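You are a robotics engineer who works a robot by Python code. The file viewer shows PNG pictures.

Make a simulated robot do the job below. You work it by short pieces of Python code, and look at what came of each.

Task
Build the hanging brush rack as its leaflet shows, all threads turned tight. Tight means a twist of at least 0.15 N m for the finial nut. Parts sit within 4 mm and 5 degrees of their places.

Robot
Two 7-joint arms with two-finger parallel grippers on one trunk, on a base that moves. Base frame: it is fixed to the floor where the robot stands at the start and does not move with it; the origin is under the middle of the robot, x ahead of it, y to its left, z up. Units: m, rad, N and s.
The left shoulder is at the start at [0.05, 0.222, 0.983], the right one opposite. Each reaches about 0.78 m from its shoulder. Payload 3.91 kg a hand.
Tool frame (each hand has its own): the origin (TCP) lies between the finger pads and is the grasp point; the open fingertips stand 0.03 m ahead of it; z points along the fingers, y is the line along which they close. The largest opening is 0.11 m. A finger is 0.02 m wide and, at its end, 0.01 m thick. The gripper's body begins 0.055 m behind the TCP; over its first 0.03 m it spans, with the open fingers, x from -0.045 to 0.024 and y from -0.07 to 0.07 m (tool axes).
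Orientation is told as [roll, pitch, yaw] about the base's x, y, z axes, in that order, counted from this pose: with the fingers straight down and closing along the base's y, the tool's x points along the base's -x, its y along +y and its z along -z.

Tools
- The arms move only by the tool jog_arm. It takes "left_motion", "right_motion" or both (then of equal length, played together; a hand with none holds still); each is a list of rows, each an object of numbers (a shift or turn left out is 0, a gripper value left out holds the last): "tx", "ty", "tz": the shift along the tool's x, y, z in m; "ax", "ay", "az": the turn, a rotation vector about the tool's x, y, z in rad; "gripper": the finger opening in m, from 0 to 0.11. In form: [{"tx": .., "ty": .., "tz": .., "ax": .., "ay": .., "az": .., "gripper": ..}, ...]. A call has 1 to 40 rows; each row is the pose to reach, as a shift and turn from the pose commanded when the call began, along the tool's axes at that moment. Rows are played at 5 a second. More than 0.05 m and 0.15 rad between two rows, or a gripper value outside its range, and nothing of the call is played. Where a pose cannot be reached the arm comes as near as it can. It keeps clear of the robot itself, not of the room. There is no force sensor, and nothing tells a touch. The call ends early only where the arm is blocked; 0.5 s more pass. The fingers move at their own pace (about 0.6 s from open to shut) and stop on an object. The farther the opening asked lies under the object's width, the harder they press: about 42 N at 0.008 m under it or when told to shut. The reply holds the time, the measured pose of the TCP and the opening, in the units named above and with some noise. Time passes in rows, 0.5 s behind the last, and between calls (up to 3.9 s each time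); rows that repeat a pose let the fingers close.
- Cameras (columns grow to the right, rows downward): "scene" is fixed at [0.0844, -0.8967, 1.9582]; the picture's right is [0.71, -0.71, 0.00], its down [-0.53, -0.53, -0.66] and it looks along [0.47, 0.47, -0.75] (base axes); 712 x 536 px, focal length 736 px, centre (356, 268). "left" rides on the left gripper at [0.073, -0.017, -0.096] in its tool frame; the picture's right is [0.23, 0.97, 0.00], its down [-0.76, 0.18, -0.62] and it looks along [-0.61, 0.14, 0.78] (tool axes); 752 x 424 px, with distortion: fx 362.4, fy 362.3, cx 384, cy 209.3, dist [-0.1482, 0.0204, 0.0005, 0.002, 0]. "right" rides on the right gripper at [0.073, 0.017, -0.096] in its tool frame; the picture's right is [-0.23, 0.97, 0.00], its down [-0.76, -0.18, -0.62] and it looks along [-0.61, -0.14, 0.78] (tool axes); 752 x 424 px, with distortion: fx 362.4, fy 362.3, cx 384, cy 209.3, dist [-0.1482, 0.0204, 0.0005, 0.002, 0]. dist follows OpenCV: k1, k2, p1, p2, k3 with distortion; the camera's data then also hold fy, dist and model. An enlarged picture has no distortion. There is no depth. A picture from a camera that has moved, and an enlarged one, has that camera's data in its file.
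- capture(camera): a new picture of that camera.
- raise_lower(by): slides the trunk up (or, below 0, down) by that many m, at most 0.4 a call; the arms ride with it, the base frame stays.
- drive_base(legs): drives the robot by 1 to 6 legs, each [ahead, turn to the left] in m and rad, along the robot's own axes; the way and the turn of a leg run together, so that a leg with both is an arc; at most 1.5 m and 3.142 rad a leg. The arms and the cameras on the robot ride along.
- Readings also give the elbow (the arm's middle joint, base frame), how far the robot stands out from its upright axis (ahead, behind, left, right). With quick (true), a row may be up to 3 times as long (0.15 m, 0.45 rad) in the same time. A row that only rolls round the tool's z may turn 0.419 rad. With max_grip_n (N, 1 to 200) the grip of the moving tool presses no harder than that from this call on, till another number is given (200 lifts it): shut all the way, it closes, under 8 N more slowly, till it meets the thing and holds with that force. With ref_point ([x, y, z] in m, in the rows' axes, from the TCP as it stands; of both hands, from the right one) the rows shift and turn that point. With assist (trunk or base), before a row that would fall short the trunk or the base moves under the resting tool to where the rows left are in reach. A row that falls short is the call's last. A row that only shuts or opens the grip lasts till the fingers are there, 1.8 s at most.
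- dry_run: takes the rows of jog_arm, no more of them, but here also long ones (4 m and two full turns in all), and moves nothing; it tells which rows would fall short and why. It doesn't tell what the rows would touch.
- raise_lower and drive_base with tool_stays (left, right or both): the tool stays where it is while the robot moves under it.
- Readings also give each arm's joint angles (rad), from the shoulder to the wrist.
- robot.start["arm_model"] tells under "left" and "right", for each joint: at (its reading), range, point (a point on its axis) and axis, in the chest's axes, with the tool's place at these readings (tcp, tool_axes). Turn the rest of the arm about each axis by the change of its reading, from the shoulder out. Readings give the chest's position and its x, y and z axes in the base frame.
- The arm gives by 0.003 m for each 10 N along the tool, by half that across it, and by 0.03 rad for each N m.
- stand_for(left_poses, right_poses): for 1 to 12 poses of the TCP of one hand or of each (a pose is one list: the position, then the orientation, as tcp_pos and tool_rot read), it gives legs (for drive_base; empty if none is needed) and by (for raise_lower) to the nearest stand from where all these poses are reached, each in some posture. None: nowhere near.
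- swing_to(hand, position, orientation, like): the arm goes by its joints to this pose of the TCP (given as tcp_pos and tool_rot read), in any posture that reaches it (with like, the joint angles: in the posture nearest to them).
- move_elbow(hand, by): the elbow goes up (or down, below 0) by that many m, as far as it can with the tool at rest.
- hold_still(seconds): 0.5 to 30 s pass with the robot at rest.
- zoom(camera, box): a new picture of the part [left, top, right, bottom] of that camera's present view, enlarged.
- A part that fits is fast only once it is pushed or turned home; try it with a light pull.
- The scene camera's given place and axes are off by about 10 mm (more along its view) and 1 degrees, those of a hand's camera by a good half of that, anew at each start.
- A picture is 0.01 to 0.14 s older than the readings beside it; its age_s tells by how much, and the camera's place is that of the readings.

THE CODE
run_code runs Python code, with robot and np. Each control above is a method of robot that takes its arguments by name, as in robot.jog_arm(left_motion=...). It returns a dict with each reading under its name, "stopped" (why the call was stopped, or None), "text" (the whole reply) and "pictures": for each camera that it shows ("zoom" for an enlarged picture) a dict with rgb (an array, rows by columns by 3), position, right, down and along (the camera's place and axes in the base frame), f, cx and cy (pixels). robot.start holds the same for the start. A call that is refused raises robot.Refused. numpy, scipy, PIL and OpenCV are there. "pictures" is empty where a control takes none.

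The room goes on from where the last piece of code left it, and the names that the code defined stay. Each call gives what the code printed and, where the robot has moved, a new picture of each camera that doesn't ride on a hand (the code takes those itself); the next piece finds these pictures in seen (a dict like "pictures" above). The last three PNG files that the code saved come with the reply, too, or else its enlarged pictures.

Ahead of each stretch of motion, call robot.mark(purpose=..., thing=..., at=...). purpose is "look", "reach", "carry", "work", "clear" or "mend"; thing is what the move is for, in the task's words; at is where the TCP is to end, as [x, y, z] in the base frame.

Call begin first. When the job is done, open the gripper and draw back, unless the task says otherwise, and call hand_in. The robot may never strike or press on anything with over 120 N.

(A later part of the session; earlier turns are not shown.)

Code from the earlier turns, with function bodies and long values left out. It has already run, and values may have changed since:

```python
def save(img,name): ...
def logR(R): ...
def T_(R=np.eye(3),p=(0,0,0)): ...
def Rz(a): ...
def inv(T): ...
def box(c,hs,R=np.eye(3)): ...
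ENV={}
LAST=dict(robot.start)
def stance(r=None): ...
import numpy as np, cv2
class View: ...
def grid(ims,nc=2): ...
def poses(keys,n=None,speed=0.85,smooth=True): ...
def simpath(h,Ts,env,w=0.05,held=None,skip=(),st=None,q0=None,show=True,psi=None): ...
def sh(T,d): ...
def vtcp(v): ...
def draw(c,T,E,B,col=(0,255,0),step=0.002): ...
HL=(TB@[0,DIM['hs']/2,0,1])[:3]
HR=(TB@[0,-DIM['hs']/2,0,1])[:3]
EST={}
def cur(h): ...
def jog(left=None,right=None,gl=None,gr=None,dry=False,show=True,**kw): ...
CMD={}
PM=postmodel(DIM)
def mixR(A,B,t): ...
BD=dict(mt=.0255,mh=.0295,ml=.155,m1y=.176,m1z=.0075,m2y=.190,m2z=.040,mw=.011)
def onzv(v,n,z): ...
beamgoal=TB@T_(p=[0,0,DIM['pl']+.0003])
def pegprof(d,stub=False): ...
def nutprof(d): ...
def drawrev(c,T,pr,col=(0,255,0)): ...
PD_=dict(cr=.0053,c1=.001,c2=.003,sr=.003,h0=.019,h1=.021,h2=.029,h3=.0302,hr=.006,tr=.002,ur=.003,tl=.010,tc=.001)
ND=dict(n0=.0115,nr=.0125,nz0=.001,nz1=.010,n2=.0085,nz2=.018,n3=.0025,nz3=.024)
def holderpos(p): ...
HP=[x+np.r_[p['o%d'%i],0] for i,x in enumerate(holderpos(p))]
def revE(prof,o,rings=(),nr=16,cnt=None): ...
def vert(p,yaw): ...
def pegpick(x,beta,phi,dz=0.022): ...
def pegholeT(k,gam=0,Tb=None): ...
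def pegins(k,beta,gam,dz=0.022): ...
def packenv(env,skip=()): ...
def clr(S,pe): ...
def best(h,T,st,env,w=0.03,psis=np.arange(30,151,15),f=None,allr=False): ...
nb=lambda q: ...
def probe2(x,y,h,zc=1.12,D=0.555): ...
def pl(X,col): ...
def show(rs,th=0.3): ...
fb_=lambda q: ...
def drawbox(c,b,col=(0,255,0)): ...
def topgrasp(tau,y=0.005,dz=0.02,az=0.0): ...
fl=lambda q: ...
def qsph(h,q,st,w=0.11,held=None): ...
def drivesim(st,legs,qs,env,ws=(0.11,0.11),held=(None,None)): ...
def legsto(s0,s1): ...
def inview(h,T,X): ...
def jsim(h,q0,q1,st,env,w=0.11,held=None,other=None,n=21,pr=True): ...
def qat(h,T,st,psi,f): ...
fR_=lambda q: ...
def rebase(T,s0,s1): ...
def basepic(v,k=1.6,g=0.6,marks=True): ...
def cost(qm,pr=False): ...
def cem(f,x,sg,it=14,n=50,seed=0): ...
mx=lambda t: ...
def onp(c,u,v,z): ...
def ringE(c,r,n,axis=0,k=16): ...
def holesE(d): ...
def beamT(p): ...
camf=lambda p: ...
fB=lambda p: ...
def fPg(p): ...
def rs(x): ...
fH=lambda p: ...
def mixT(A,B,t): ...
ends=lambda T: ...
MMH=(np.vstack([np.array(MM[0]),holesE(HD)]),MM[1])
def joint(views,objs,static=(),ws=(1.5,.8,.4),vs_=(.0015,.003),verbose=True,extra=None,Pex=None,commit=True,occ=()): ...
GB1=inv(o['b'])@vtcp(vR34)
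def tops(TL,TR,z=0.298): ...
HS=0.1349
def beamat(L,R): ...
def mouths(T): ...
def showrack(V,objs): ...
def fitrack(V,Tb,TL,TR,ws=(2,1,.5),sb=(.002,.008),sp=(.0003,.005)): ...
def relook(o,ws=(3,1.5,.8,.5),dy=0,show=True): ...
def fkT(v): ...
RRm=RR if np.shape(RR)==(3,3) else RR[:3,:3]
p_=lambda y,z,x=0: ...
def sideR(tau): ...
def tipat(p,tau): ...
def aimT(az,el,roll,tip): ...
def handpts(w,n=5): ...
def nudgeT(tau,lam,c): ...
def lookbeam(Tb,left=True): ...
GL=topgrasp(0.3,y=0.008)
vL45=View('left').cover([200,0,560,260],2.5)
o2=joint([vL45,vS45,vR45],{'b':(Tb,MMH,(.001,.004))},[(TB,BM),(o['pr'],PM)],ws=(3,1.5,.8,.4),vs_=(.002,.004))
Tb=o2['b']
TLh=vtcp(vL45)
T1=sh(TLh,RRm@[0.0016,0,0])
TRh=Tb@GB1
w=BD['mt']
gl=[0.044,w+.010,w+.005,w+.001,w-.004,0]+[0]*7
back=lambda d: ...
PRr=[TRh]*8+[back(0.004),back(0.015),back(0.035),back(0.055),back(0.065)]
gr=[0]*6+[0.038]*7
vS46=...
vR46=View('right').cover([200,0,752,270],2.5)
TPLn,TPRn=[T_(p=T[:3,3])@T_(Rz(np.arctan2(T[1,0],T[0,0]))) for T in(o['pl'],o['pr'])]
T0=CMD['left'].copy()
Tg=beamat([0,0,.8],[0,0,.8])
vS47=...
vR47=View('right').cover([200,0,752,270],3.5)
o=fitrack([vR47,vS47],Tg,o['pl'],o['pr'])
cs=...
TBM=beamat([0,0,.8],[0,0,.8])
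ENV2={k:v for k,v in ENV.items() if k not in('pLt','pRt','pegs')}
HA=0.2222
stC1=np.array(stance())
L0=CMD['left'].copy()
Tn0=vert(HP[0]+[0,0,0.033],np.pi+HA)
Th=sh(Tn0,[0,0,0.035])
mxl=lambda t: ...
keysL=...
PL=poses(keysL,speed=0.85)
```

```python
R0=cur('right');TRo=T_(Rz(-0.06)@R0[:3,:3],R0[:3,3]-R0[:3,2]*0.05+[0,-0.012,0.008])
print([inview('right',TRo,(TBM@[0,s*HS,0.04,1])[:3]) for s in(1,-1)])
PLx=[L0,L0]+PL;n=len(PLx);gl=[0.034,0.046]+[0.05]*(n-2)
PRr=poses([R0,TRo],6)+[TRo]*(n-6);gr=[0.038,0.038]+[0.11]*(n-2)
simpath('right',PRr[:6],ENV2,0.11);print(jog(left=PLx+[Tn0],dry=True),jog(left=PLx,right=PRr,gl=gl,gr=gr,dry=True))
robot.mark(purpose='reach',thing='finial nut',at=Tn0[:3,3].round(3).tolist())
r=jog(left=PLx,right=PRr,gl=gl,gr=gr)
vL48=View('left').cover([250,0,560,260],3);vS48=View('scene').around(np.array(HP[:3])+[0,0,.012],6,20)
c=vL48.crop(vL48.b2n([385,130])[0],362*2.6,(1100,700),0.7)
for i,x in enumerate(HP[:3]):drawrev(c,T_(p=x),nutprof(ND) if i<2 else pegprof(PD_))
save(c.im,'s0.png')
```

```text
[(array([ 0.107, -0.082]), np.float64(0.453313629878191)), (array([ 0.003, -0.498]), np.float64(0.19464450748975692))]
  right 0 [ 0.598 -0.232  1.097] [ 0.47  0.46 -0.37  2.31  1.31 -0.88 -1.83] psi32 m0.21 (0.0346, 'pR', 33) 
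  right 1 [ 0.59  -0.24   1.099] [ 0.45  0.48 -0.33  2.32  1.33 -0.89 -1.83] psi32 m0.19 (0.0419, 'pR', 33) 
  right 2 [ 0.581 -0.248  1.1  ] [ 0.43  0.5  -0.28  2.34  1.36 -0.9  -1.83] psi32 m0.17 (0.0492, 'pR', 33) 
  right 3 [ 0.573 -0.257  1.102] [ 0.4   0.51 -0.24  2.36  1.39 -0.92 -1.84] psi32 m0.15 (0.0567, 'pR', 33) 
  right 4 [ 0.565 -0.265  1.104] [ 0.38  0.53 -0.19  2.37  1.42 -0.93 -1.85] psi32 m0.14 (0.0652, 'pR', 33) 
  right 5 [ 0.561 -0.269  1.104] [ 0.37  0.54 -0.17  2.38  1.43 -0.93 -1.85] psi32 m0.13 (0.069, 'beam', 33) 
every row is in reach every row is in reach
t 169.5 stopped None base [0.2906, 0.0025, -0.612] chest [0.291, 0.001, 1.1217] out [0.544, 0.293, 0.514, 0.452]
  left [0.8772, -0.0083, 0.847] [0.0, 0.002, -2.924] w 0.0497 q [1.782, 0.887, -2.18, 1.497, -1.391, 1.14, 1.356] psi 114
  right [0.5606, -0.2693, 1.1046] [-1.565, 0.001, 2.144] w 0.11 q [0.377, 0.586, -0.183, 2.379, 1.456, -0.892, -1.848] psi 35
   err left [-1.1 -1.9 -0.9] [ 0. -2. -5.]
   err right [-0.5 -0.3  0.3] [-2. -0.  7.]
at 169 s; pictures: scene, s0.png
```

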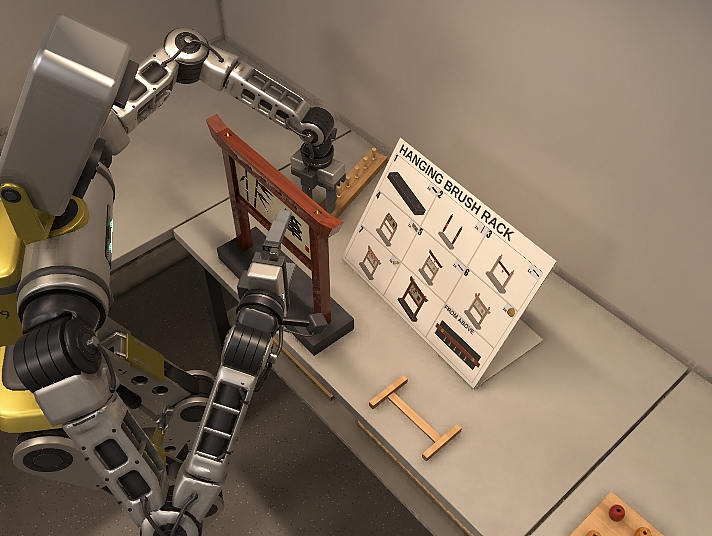

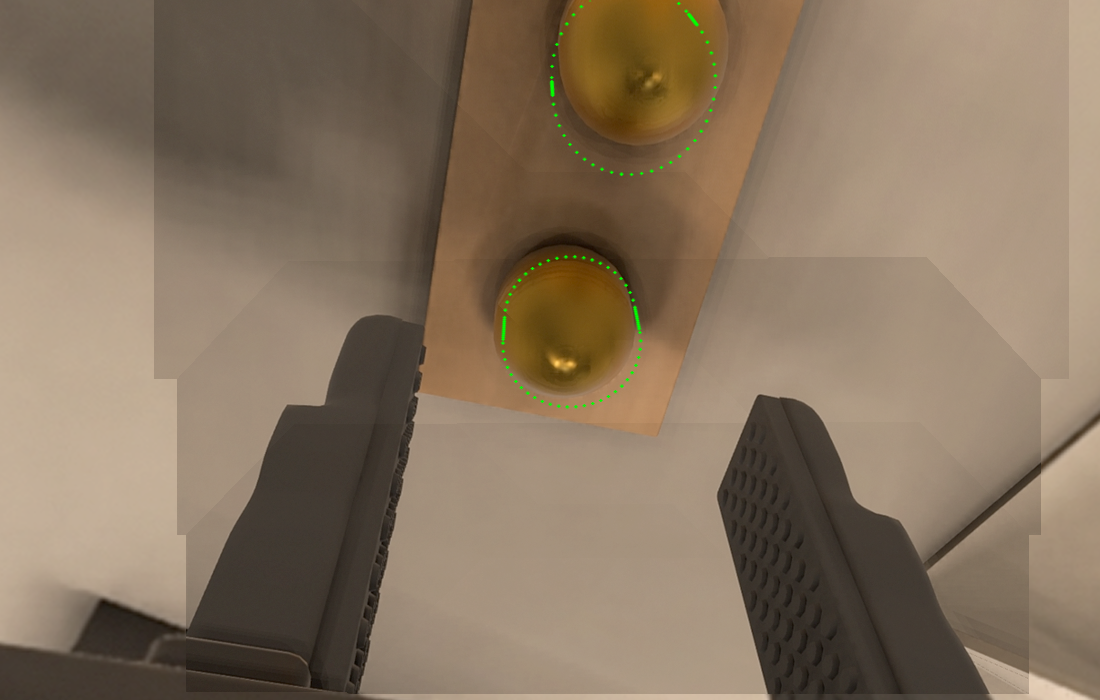

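```python
NUT=('rev',nutprof(ND));PEG=('rev',pegprof(PD_))
def onc(c,u,v,z): o,d=c.ray(u,v);return o+d*(z-o[2])/d[2]
x0=onc(c,565,320,0.7799+0.008)-[0,0,.008];x1=onc(c,643,58,0.7799+0.008)-[0,0,.008];print(x0,x1)
o2=joint([vL48],{'n0':(T_(p=x0),NUT,([.002,.002,.001],.0005)),'n1':(T_(p=x1),NUT,([.002,.002,.001],.0005))},[],ws=(1.5,.8,.4),vs_=None)
c=vL48.crop(vL48.b2n([395,80])[0],362*4,(1000,800),0.7)
for k in o2:drawrev(c,o2[k],nutprof(ND));print(k,o2[k][:3,3],(inv(vtcp(vL48))@o2[k])[:3,3]*1e3)
save(c.im,'s0.png')
```

```text
[ 0.881 -0.004  0.78 ] [0.924 0.004 0.78 ]
  left [55, 51] 
  n0 [-0.21  0.29  0.47 -0.    0.    0.  ] sd [0.32 0.2  0.73 0.5  0.5  0.5 ]
  n1 [ 0.82  0.98  1.19  0.    0.   -0.  ] sd [0.17 0.17 0.75 0.5  0.5  0.5 ]
n0 [ 0.881 -0.004  0.78 ] [ 1.307 -2.362 67.789]
n1 [0.925 0.005 0.781] [46.336 -1.03  67.142]
at 169 s; pictures: s0.png
```

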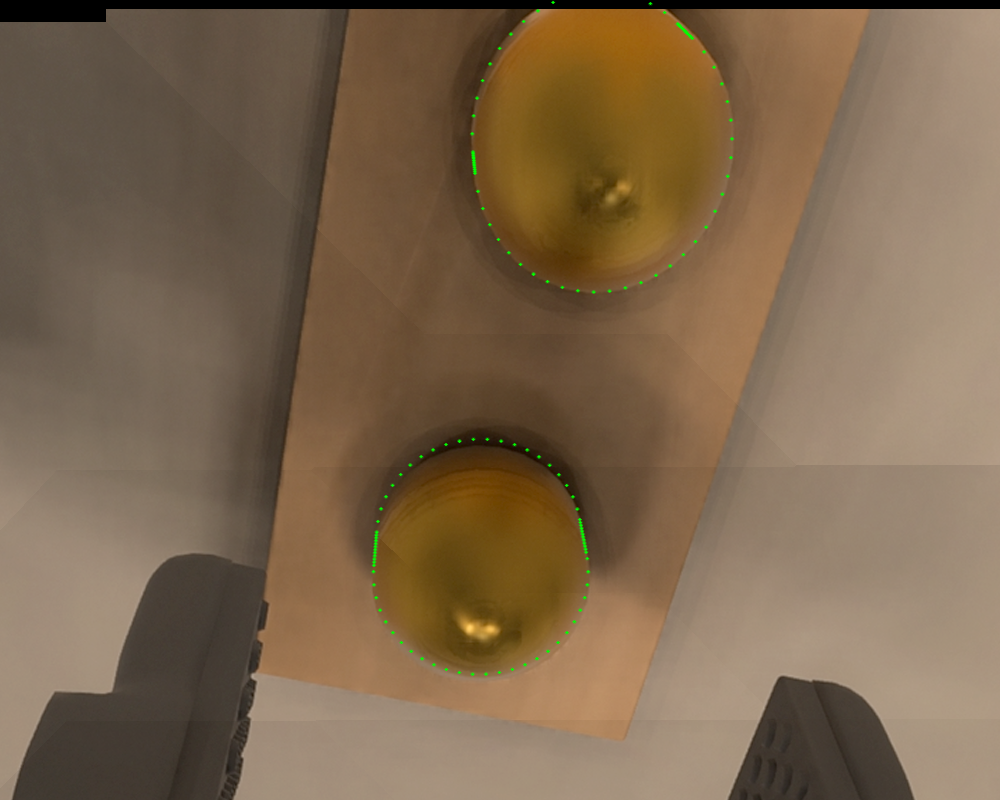

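```python
T0=vtcp(vL48);EST['left']=T0.copy();xn=(T0@[0.0008,-0.0024,0.0678,1])[:3]
Tg=vert(xn+[0,0,0.0335],np.pi+HA);w=2*ND['nr']
PL=poses([T0,sh(Tg,[0,0,0.012]),Tg],5)+[Tg]*4+[sh(Tg,[0,0,d]) for d in(0.004,0.015,0.03)]
gl=[0.048,0.046,0.044,0.04,w+.010,w+.005,w+.001,w-.004,0,0,0,0]
r=jog(left=PL,gl=gl)
def nutinhand(v,g0=None):
    T=vtcp(v);g0=T_(np.diag([1.,-1,-1]),[0,0,0.0335]) if g0 is None else g0
    o=joint([v],{'n':(T@g0,NUT,([.0015,.0002,.001],[.01,.01,1e-4]))},[],ws=(1.5,.8,.4),vs_=None);g=inv(T)@o['n'];print('nut in tool',g[:3,3]*1e3,g[:3,2].round(3));return g
vL49=View('left').cover([320,70,450,200],5)
GN=nutinhand(vL49)
c=vL49.at((vtcp(vL49)@GN@[0,0,.01,1])[:3],0.06,(900,700),0.6);im=c.im.copy();drawrev(c,vtcp(vL49)@GN,nutprof(ND));save(np.hstack([im,c.im]),'s0.png')
```

```text
t 172.7 stopped None base [0.2906, 0.0025, -0.612] chest [0.2913, 0.0009, 1.1216] out [0.543, 0.293, 0.515, 0.452]
  left [0.8787, -0.0051, 0.8436] [0.002, 0.001, -2.918] w 0.0232 q [1.766, 0.897, -2.169, 1.492, -1.401, 1.14, 1.354] psi 114
  right [0.5608, -0.2694, 1.1045] [-1.565, 0.001, 2.144] w 0.11 q [0.377, 0.586, -0.183, 2.379, 1.456, -0.892, -1.848] psi 35
   err left [-1.3 -1.2 -0.3] [-2. -1.  1.]
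  left [45] 
  n [-0.84 -0.01 -0.46  0.11  0.37  0.  ] sd [0.38 0.16 0.58 9.48 9.69 0.1 ]
nut in tool [-0.836  0.013 33.961] [ 0.  0. -1.]
at 173 s; pictures: scene, s0.png
```

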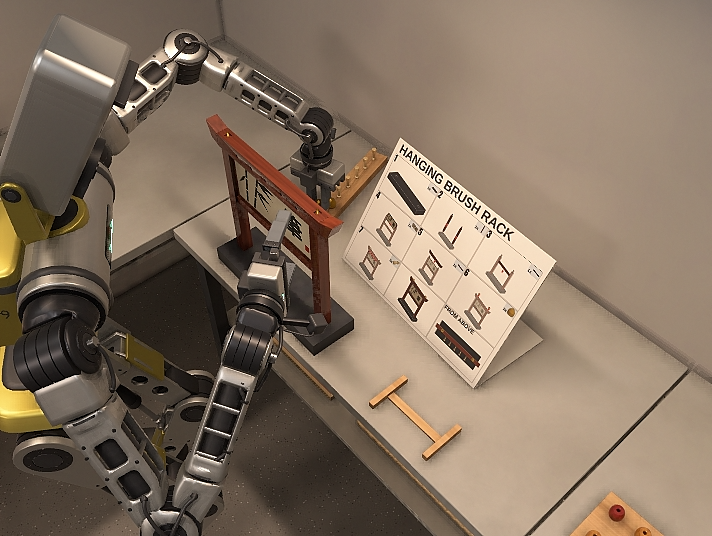

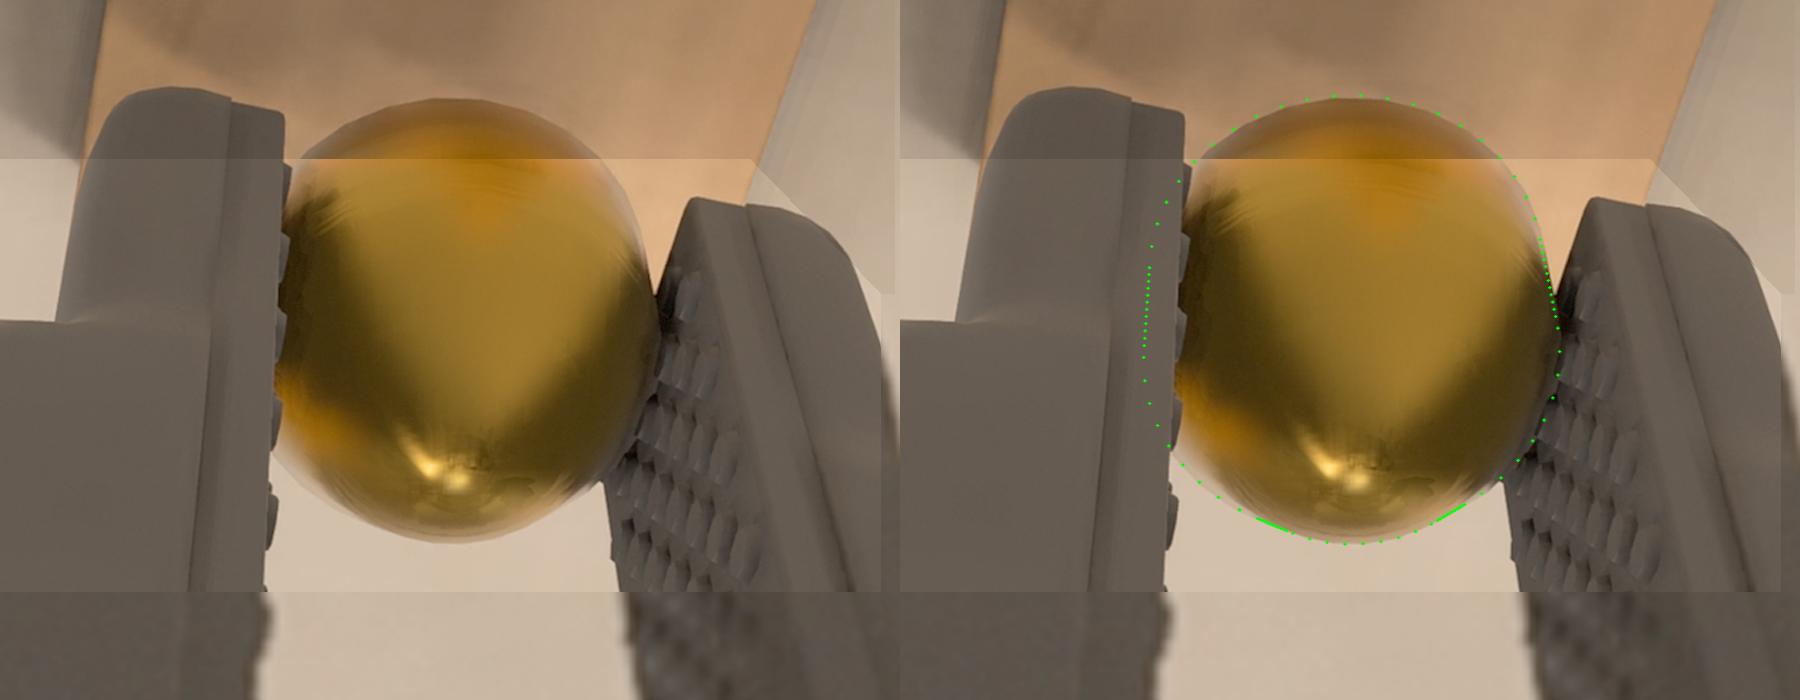

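```python
vR49=View('right').cover([200,0,752,270],4);vS49=View('scene').around(ends(TBM),6,14).around(np.array([[*HL[:2],1.11],[*HL[:2],0.78]]),6).around(np.array([[*HR[:2],1.11],[*HR[:2],0.78]]),6)
o=fitrack([vR49,vS49],TBM,TPLn,TPRn)
STUD=('rev',([(0.0025,0.0005),(0.0025,0.0082),(0.0017,0.0094)],[(1,0),(2,0)],[5,1]))
def studT(Tb,s): return Tb@T_(p=[0,s*HS,BD['mh']])
cs=[vR49.at(studT(o['b'],s)[:3,3]+[0,0,.005],0.05,(500,500),0.7) for s in(1,-1)]+[vS49.at(studT(o['b'],s)[:3,3]+[0,0,.005],0.05,(500,500),0.7) for s in(1,-1)]
for c,s in zip(cs,(1,-1,1,-1)):drawrev(c,studT(o['b'],s),STUD[1]);draw(c,o['b'],*MMH)
save(grid(cs,2),'s0.png')
xs=studT(o['b'],1)[:3,3];print(xs)
for psi in(100,110,120):
    print(psi,qat('left',vert(xs+[0,0,.056],np.pi),stC1,psi,lambda q:q[5]>0 and q[1]<1.57),qat('left',vert(studT(o['b'],-1)[:3,3]+[0,0,.056],np.pi),stC1,psi,lambda q:q[5]>0 and q[1]<1.57))
```

```text
mouths ([array([0.16, 0.11, 1.08]), array([0.65, 0.11, 0.62])], -3.5) tenon tops [array([-0.08,  0.57, 28.9 ]), array([-0.11,  0.02, 28.69])]
 tenon L in beam [-0.14  0.51 27.82]
 tenon R in beam [-0.65 -0.05 28.07]
 in hand [   8.25  -24.9  -122.47] [-3.3 54.6 -2.2]
[0.694 0.034 1.094]
100 [ 2.701  1.04  -2.1    2.038 -0.892  1.775  1.531] [ 2.044  0.216 -1.532  1.286 -1.155  1.826  1.746]
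110 [ 2.913  0.95  -2.373  2.038 -0.818  1.661  1.431] [ 2.15   0.211 -1.695  1.286 -1.027  1.731  1.696]
120 None [ 2.253  0.19  -1.856  1.286 -0.896  1.644  1.635]
at 173 s; pictures: s0.png
```

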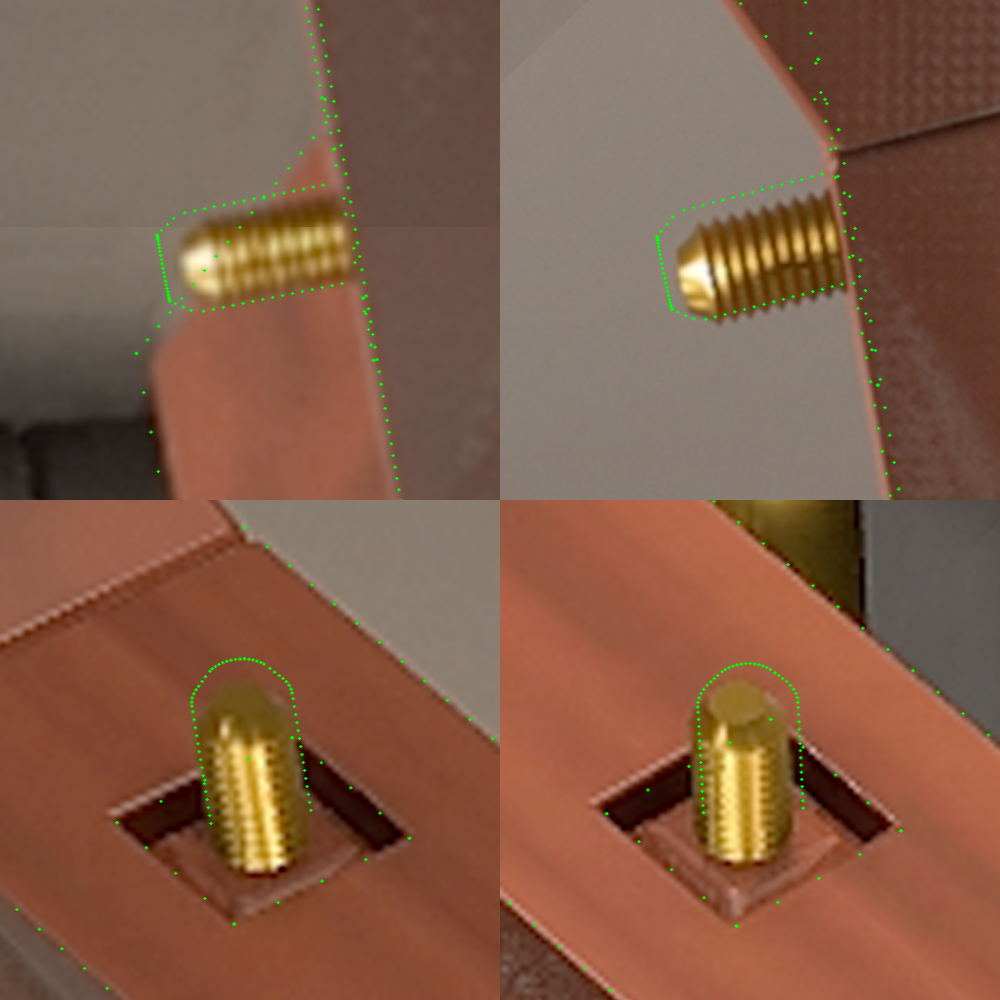

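```python
STUD=('rev',([(0.00245,0.0005),(0.00245,0.0069),(0.00145,0.0082)],[(1,0),(2,0)],[5,1]))
xsL=(o['pl']@[0,0,0.298,1])[:3];xsL[2]=TBM[2,3]+BD['mh'];xsR=(o['pr']@[0,0,0.298,1])[:3];xsR[2]=xsL[2];print(xsL,xsR)
def nutpose(xbase,yaw,g): T=vert([0,0,0],yaw);T[:3,3]=np.array(xbase)-T[:3,:3]@g[:3,3];return T
L0=cur('left');yaw0=np.pi+HA;yaw1=np.pi+1.25
Th=nutpose(xsL+[0,0,0.0152],yaw1,GN)
yk=lambda t,p:vert(p,yaw0+(yaw1-yaw0)*t)
keysL=[L0,yk(.1,[0.872,0.012,0.94]),yk(.45,[0.835,0.035,1.08]),yk(.85,[0.755,0.036,1.165]),sh(Th,[0.012,0,0.018]),Th]
NS=np.array([[0,0,0.024,0.016]])
PL=poses(keysL,speed=0.85);print(len(PL));E3={k:v for k,v in ENV2.items() if k!='nL'};simpath('left',PL,E3,0.025,held=NS)
down=nutpose(xsL+[0,0,0.008],yaw1,GN)
rollp=lambda T,a:T@T_(Rz(a))
print(jog(left=PL+[down]+[rollp(down,0.4*k) for k in range(1,15)],dry=True))
```

```text
[0.694 0.034 1.094] [ 0.669 -0.235  1.094]
14
  left 0 [ 0.879 -0.003  0.855] [ 1.79  0.92 -2.15  1.51 -1.4   1.18  1.36] psi112 m0.41 (0.0332, 'nut1', 33) (0.0241, 'nut1', 0)
  left 2 [0.875 0.007 0.912] [ 1.91  0.99 -2.12  1.58 -1.38  1.31  1.42] psi108 m0.45 (0.061, 'beL', 9) (0.0739, 'nut1', 0)
  left 4 [0.864 0.022 0.991] [ 2.08  1.05 -2.07  1.64 -1.33  1.51  1.55] psi102 m0.50 (0.0806, 'beL', 10) (0.1418, 'pL', 0)
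  left 6 [0.841 0.034 1.067] [ 2.23  1.08 -2.    1.68 -1.26  1.71  1.8 ] psi96 m0.30 (0.0731, 'beL', 20) (0.1179, 'pL', 0)
  left 8 [0.802 0.036 1.135] [ 2.39  1.05 -1.95  1.71 -1.14  1.85  2.13] psi93 m0.15 (0.0713, 'beL', 39) (0.0789, 'beL', 0)
  left 10 [0.748 0.036 1.165] [ 2.52  1.05 -1.94  1.83 -1.01  1.9   2.52] psi93 m0.11 (0.0348, 'beL', 39) (0.0376, 'beL', 0)
  left 12 [0.699 0.035 1.154] [ 2.58  1.07 -1.94  2.01 -0.92  1.85  2.81] psi94 m0.15 (0.0194, 'beL', 39) (0.0121, 'beL', 0)
  left 13 [0.694 0.035 1.143] [ 2.56  1.09 -1.93  2.05 -0.93  1.83  2.83] psi94 m0.17 (0.0113, 'beL', 39) (0.0051, 'beL', 0)
left hand would fall short: row 26, 27, 28, 29 (row 26: joint 1, 7 at its end (1 is at the shoulder); short by 0.002 m and 1.518 rad; another posture of the arm reaches the last pose; with assist the robot looks for a place from which the rows are in reach)
at 173 s; pictures: scene
```

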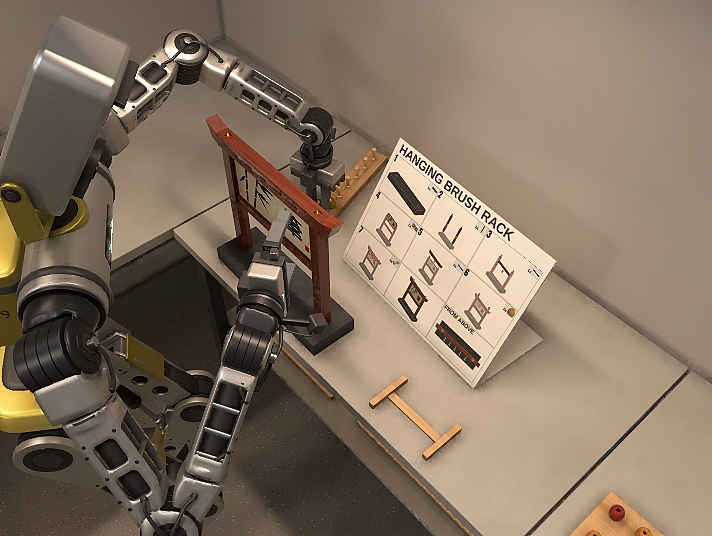

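```python
print({k:v for k,v in LAST.items() if 'allow' in k})
def carry(yaw1,xs=xsL,dz=0.0152):
    Th=nutpose(xs+[0,0,dz],yaw1,GN);yk=lambda t,p:vert(p,yaw0+(yaw1-yaw0)*t)
    return poses([L0,yk(.1,[0.872,0.012,0.94]),yk(.45,[0.835,0.035,1.08]),yk(.85,[0.755,0.036,1.165]),sh(Th,[0.012,0,0.018]),Th],14)
for y1 in(0.2,0.6,1.0,1.25):
    P=carry(np.pi+y1);down=nutpose(xsL+[0,0,0.008],np.pi+y1,GN)
    print(y1,jog(left=P+[down]+[rollp(down,0.25*k) for k in range(1,25)],dry=True)[:260])
P=carry(np.pi+.2);down=nutpose(xsL+[0,0,0.008],np.pi+.2,GN)
print(jog(left=P+[down]+[rollp(down,-0.1*k) for k in range(1,20)],dry=True)[:260])
```

```text
{"left joints allow a turn about the tool's z of": [4.363, -1.745]}
0.2 left hand would fall short: row 28, 29, 30, 31, 32, 33, 34 (row 28: joint 1, 7 at its end (1 is at the shoulder); short by 0.001 m and 1.606 rad; another posture of the arm reaches the last pose; with assist the robot looks for a place from which the rows are 
0.6 left hand would fall short: row 30, 31, 32, 33, 34, 35, 36 (row 30: joint 1, 7 at its end (1 is at the shoulder); short by 0.002 m and 1.518 rad; another posture of the arm reaches the last pose; with assist the robot looks for a place from which the rows are 
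1.0 left hand would fall short: row 31, 32, 33, 34, 35, 36, 37, 38 (row 31: joint 1, 7 at its end (1 is at the shoulder); short by 0.002 m and 1.658 rad; another posture of the arm reaches the last pose; with assist the robot looks for a place from which the rows 
1.25 left hand would fall short: row 32, 33, 34, 35, 36, 37, 38, 39 (row 32: joint 1, 7 at its end (1 is at the shoulder); short by 0.002 m and 1.658 rad; another posture of the arm reaches the last pose; with assist the robot looks for a place from which the rows 
left hand would fall short: row 30, 31, 32, 33, 34 (row 30: joint 1, 7 at its end (1 is at the shoulder); short by 0.001 m and 0.07 rad; another posture of the arm reaches the last pose; with assist the robot looks for a place from which the rows are in reach)
at 173 s; pictures: scene
```

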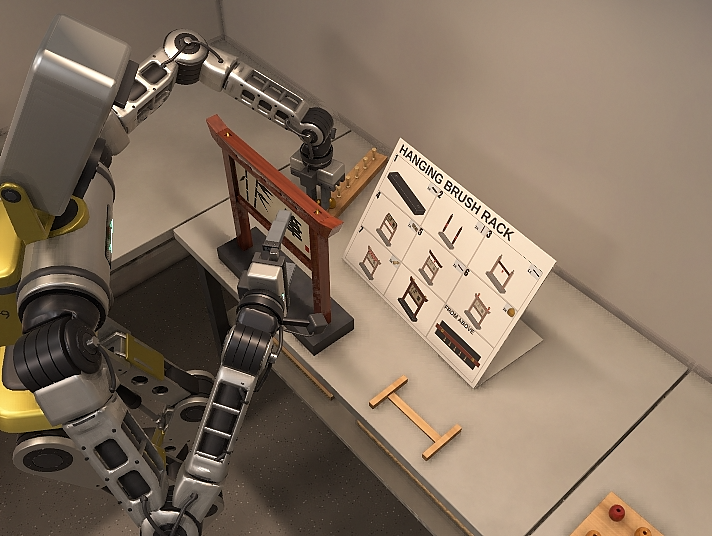

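```python
yaw1=np.pi+1.2;PL=carry(yaw1)
robot.mark(purpose='carry',thing='finial nut',at=nutpose(xsL,yaw1,GN)[:3,3].round(3).tolist())
r=jog(left=PL);print({k:v for k,v in LAST.items() if 'allow' in k})
def looknut(s,zc=0.012,left=True):
    X=(TBM@[0,s*HS,BD['mh']+zc,1])[:3];box_=np.array([X+[0,0,.03],X-[0,0,.04],X+RRm@[0,.05,0],X-RRm@[0,.05,0]])
    vS=View('scene').around(box_,6,10).around(ends(TBM),6,10);vR=View('right').around(box_,6,10).cover([250,0,752,270],3)
    V=[vR,vS]
    if left:V.append(View('left').cover([200,0,600,260],2.5).cover([320,50,450,200],5))
    return V,X
V50,X=looknut(1,0.02)
Tn=vtcp(V50[2])@GN
def shownut(V,X,Tn,Tb,s,mm=0.08):
    cs=[V[0].at(X,mm,(600,600),0.7),V[1].at(X,mm,(600,600),0.7)]+([V[2].at(X,mm*1.6,(600,600),0.7)] if len(V)>2 else [])
    raw=[c.im.copy() for c in cs]
    for c in cs:
        if Tn is not None:drawrev(c,Tn,nutprof(ND))
        drawrev(c,studT(Tb,s),STUD[1],(0,255,255));draw(c,Tb,*MMH,(255,255,0))
    save(np.vstack([np.hstack(raw),np.hstack([c.im for c in cs])]),'s0.png')
V50[0].d=vR49.d.copy();shownut(V50,X,Tn,o['b'],1)
```

```text
t 175.9 stopped None base [0.2906, 0.0025, -0.612] chest [0.2916, 0.0016, 1.1251] out [0.426, 0.293, 0.544, 0.452]
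  left [0.6958, 0.036, 1.146] [-0.006, -0.004, -1.942] w 0.0232 q [2.59, 1.079, -1.977, 2.051, -0.925, 1.813, 2.765] psi 96
  right [0.5607, -0.2693, 1.1044] [-1.565, 0.001, 2.144] w 0.11 q [0.368, 0.586, -0.183, 2.377, 1.456, -0.888, -1.857] psi 35
   err left [1.4 1.1 2.8] [-2.  7. -0.]
{"left joints allow a turn about the tool's z of": [5.76, -0.349]}
at 176 s; pictures: scene, s0.png
```

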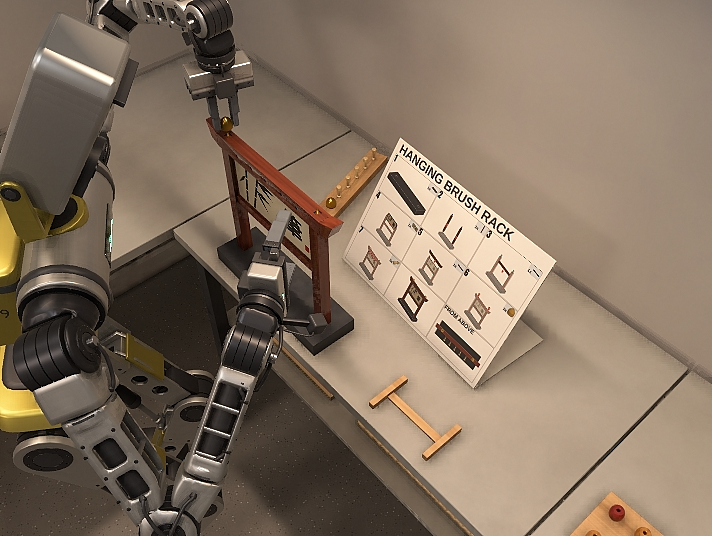

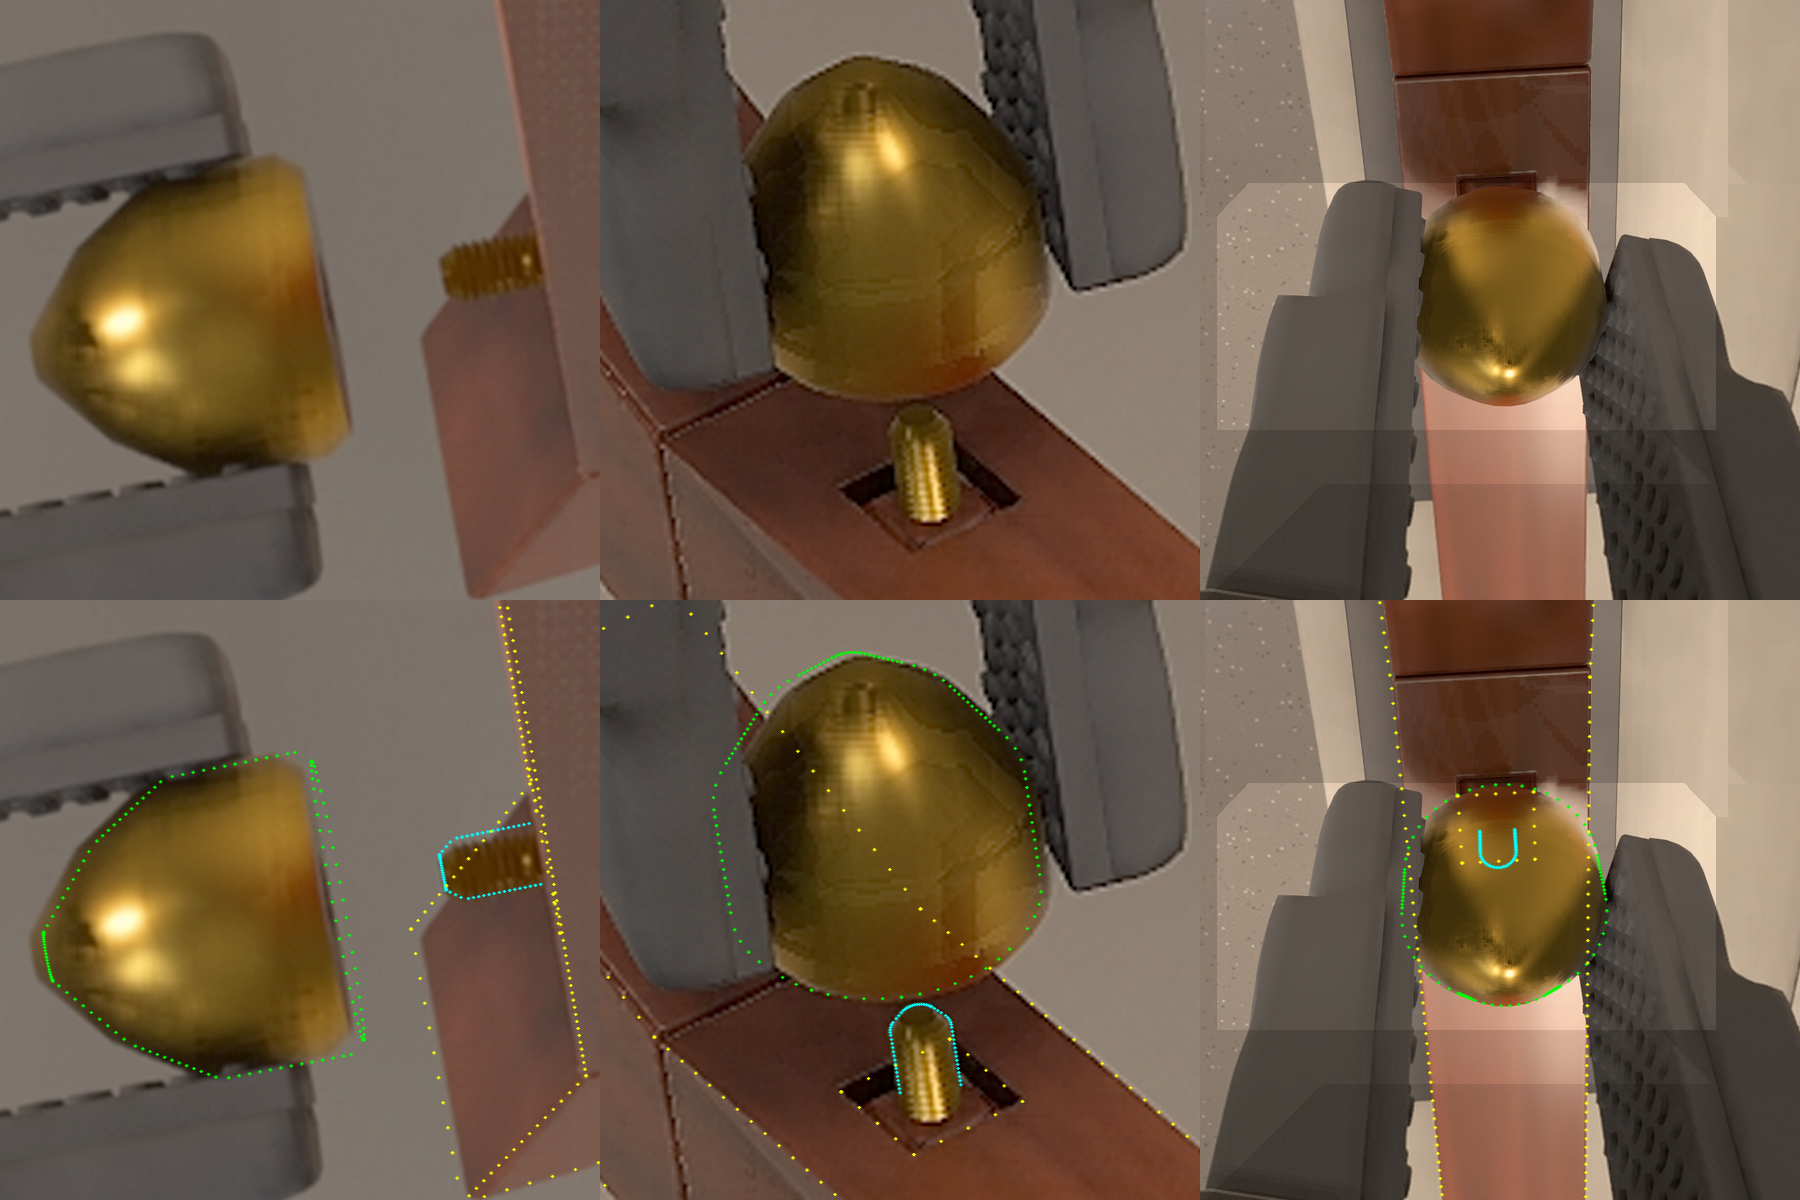

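```python
def fitnut(V,Tn,Tb,s,shape=False,stud=True,ws=(1.5,.8,.4)):
    objs={'b':(Tb,MMH,(.001,.004)),'n':(Tn,('rev',(lambda p:nutprof({**ND,**{k:p[k] for k in ND}})) if shape else nutprof(ND)),(.002,[.01,.01,1e-4]))}
    if stud:objs['s']=(studT(Tb,s),STUD,(.0006,[.003,.003,1e-4]))
    o=joint(V,objs,[],ws=ws,Pex={k:(ND[k],.0005) for k in ND} if shape else None,verbose=False,vs_=(.0012,.003))
    ref=o['s'] if stud else studT(o['b'],s);d=(inv(ref)@o['n']);print('nut vs stud (rack axes, mm)',(d[:3,3]*1e3).round(2),'tilt',(logR(d[:3,:3]@Rz(-np.arctan2(d[1,0],d[0,0])))*1e3).round(0),'beam',mouths(o['b']),'sd',(joint.sd['n'][:3]*1e3).round(2))
    if stud:print(' stud in beam',((inv(studT(o['b'],s))@o['s'])[:3,3]*1e3).round(2))
    if len(V)>2:g=inv(vtcp(V[2]))@o['n'];print(' nut in tool',(g[:3,3]*1e3).round(2),g[:3,2].round(3))
    return o
on=fitnut(V50,sh(Tn,[0,0,.0008]),o['b'],1,shape=True);print({k:round(joint.p[k]*1e3,2) for k in ND})
ND.update({k:float(joint.p[k]) for k in ND});NUT=('rev',nutprof(ND))
on=fitnut(V50,on['n'],on['b'],1);shownut(V50,X,on['n'],on['b'],1)
```

```text
nut vs stud (rack axes, mm) [ 0.    0.68 17.75] tilt [-3.  8. -0.] beam ([array([0.3 , 0.35, 0.91]), array([0.78, 0.35, 0.37])], -4.6) sd [0.37 0.16 0.28]
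 stud in beam [-0.07 -0.04  0.3 ]
 nut in tool [-0.84 -0.03 33.74] [-0.003  0.    -1.   ]
{'n0': np.float64(11.22), 'nr': np.float64(12.28), 'nz0': np.float64(1.43), 'nz1': np.float64(11.86), 'n2': np.float64(8.07), 'nz2': np.float64(18.55), 'n3': np.float64(1.92), 'nz3': np.float64(23.72)}
nut vs stud (rack axes, mm) [-0.16  0.31 17.74] tilt [-3.  9. -0.] beam ([array([0.32, 0.42, 1.  ]), array([0.87, 0.42, 0.22])], -5.8) sd [0.36 0.16 0.26]
 stud in beam [0.06 0.13 0.32]
 nut in tool [-0.62 -0.1  33.41] [-0.003  0.001 -1.   ]
at 176 s; pictures: s0.png
```

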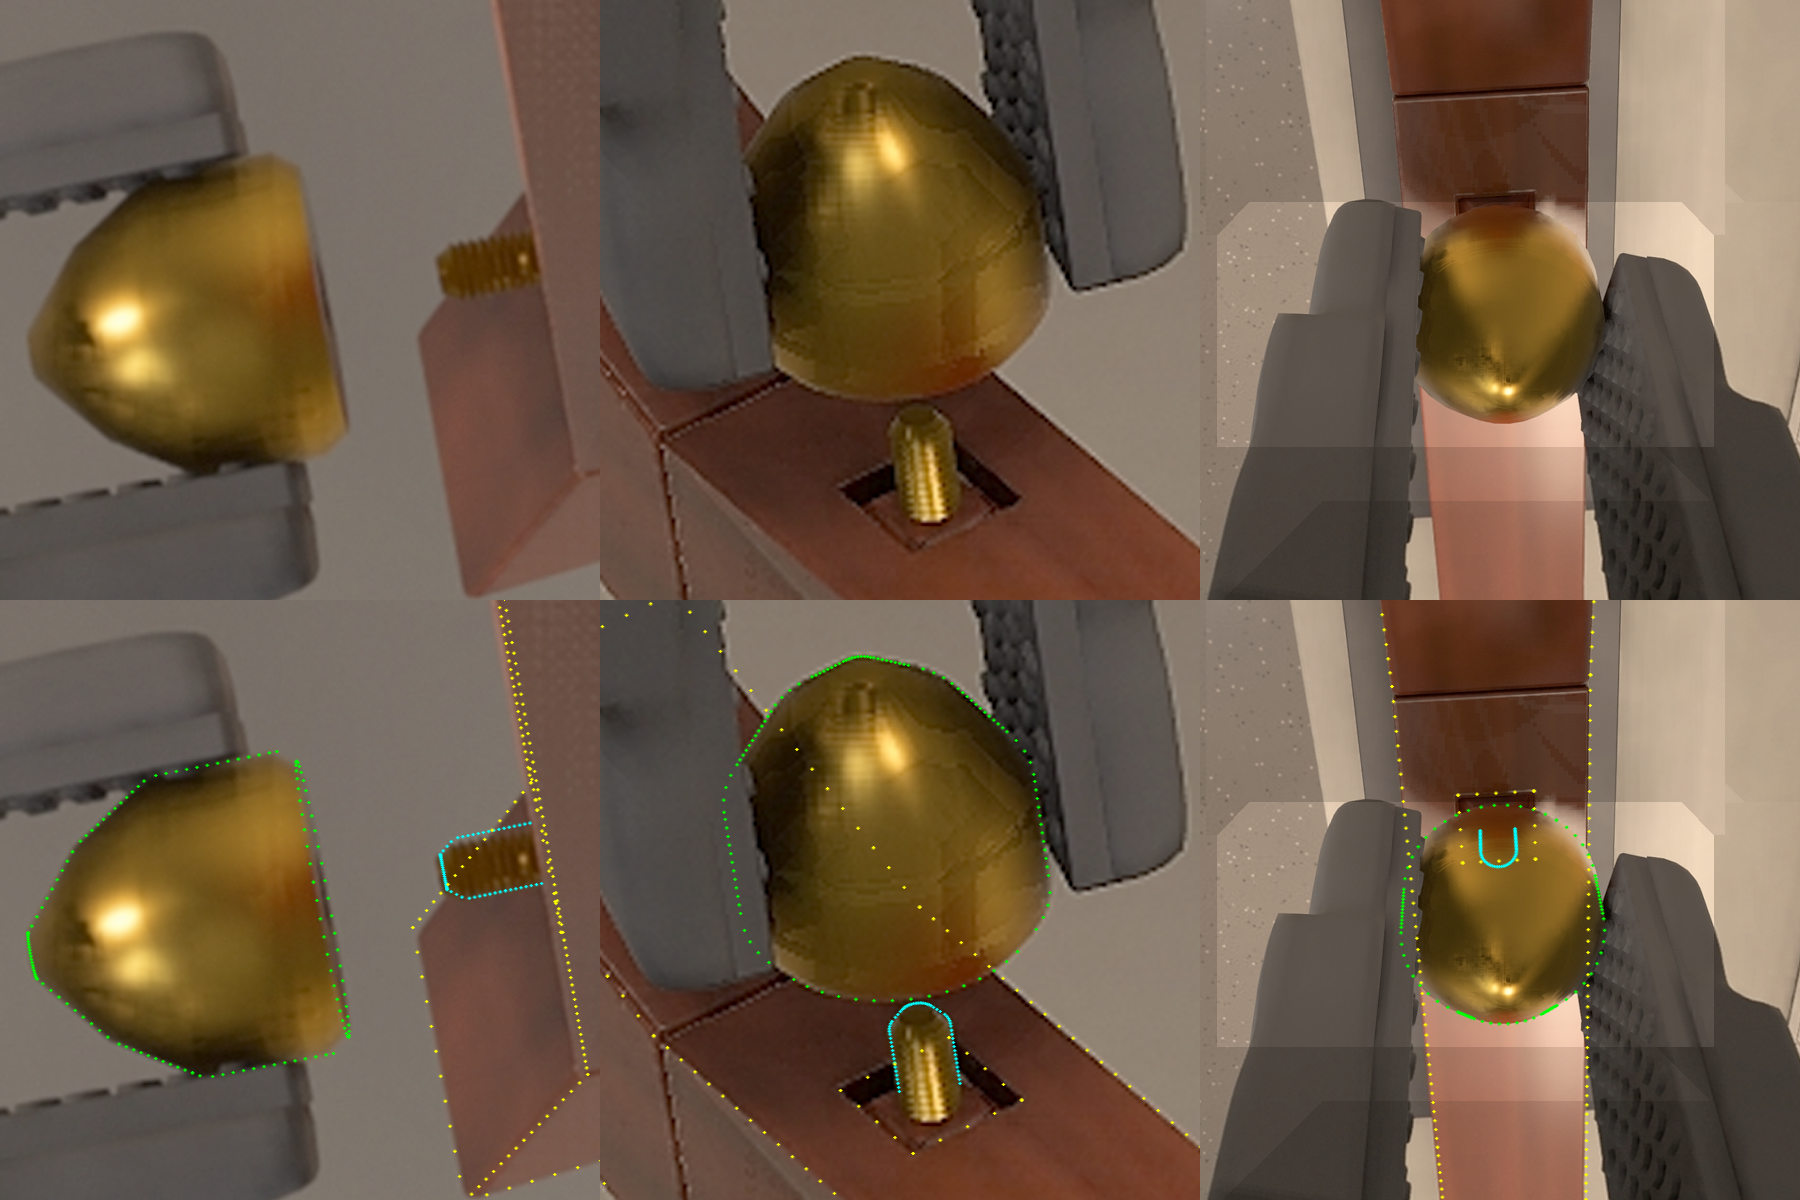

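```python
T0=CMD['left'].copy();EST['left']=T0.copy()
PL=[sh(T0,RRm@np.array(d)*1e-3) for d in[(0.1,-0.2,-4),(.15,-.3,-8),(.15,-.3,-10.5),(.15,-.3,-11.8)]]
r=jog(left=PL)
V51,X=looknut(1,0.015);V51[0].d=V50[0].d.copy();V51[2].d=V50[2].d.copy()
on=fitnut(V51,sh(on['n'],[0,0,-.0105]),on['b'],1,stud=False,ws=(2.5,1.2,.6,.4));shownut(V51,X,on['n'],on['b'],1)
```

```text
t 177.0 stopped None base [0.2906, 0.0025, -0.612] chest [0.2916, 0.0016, 1.1251] out [0.426, 0.293, 0.546, 0.452]
  left [0.6961, 0.033, 1.1326] [-0.006, -0.002, -1.942] w 0.0232 q [2.566, 1.089, -1.988, 2.079, -0.951, 1.785, 2.77] psi 96
  right [0.5608, -0.2693, 1.1045] [-1.565, 0.001, 2.144] w 0.11 q [0.368, 0.586, -0.183, 2.377, 1.456, -0.888, -1.857] psi 35
   err left [ 1.6 -1.5  1.2] [ 0.  6. -0.]
nut vs stud (rack axes, mm) [ 0.2  -0.86  4.96] tilt [-1.  8. -0.] beam ([array([0.98, 0.07, 1.24]), array([1.  , 0.07, 0.21])], -6.8) sd [0.47 0.17 0.36]
 nut in tool [-0.67 -0.03 33.58] [-0.007 -0.003 -1.   ]
at 177 s; pictures: scene, s0.png
```

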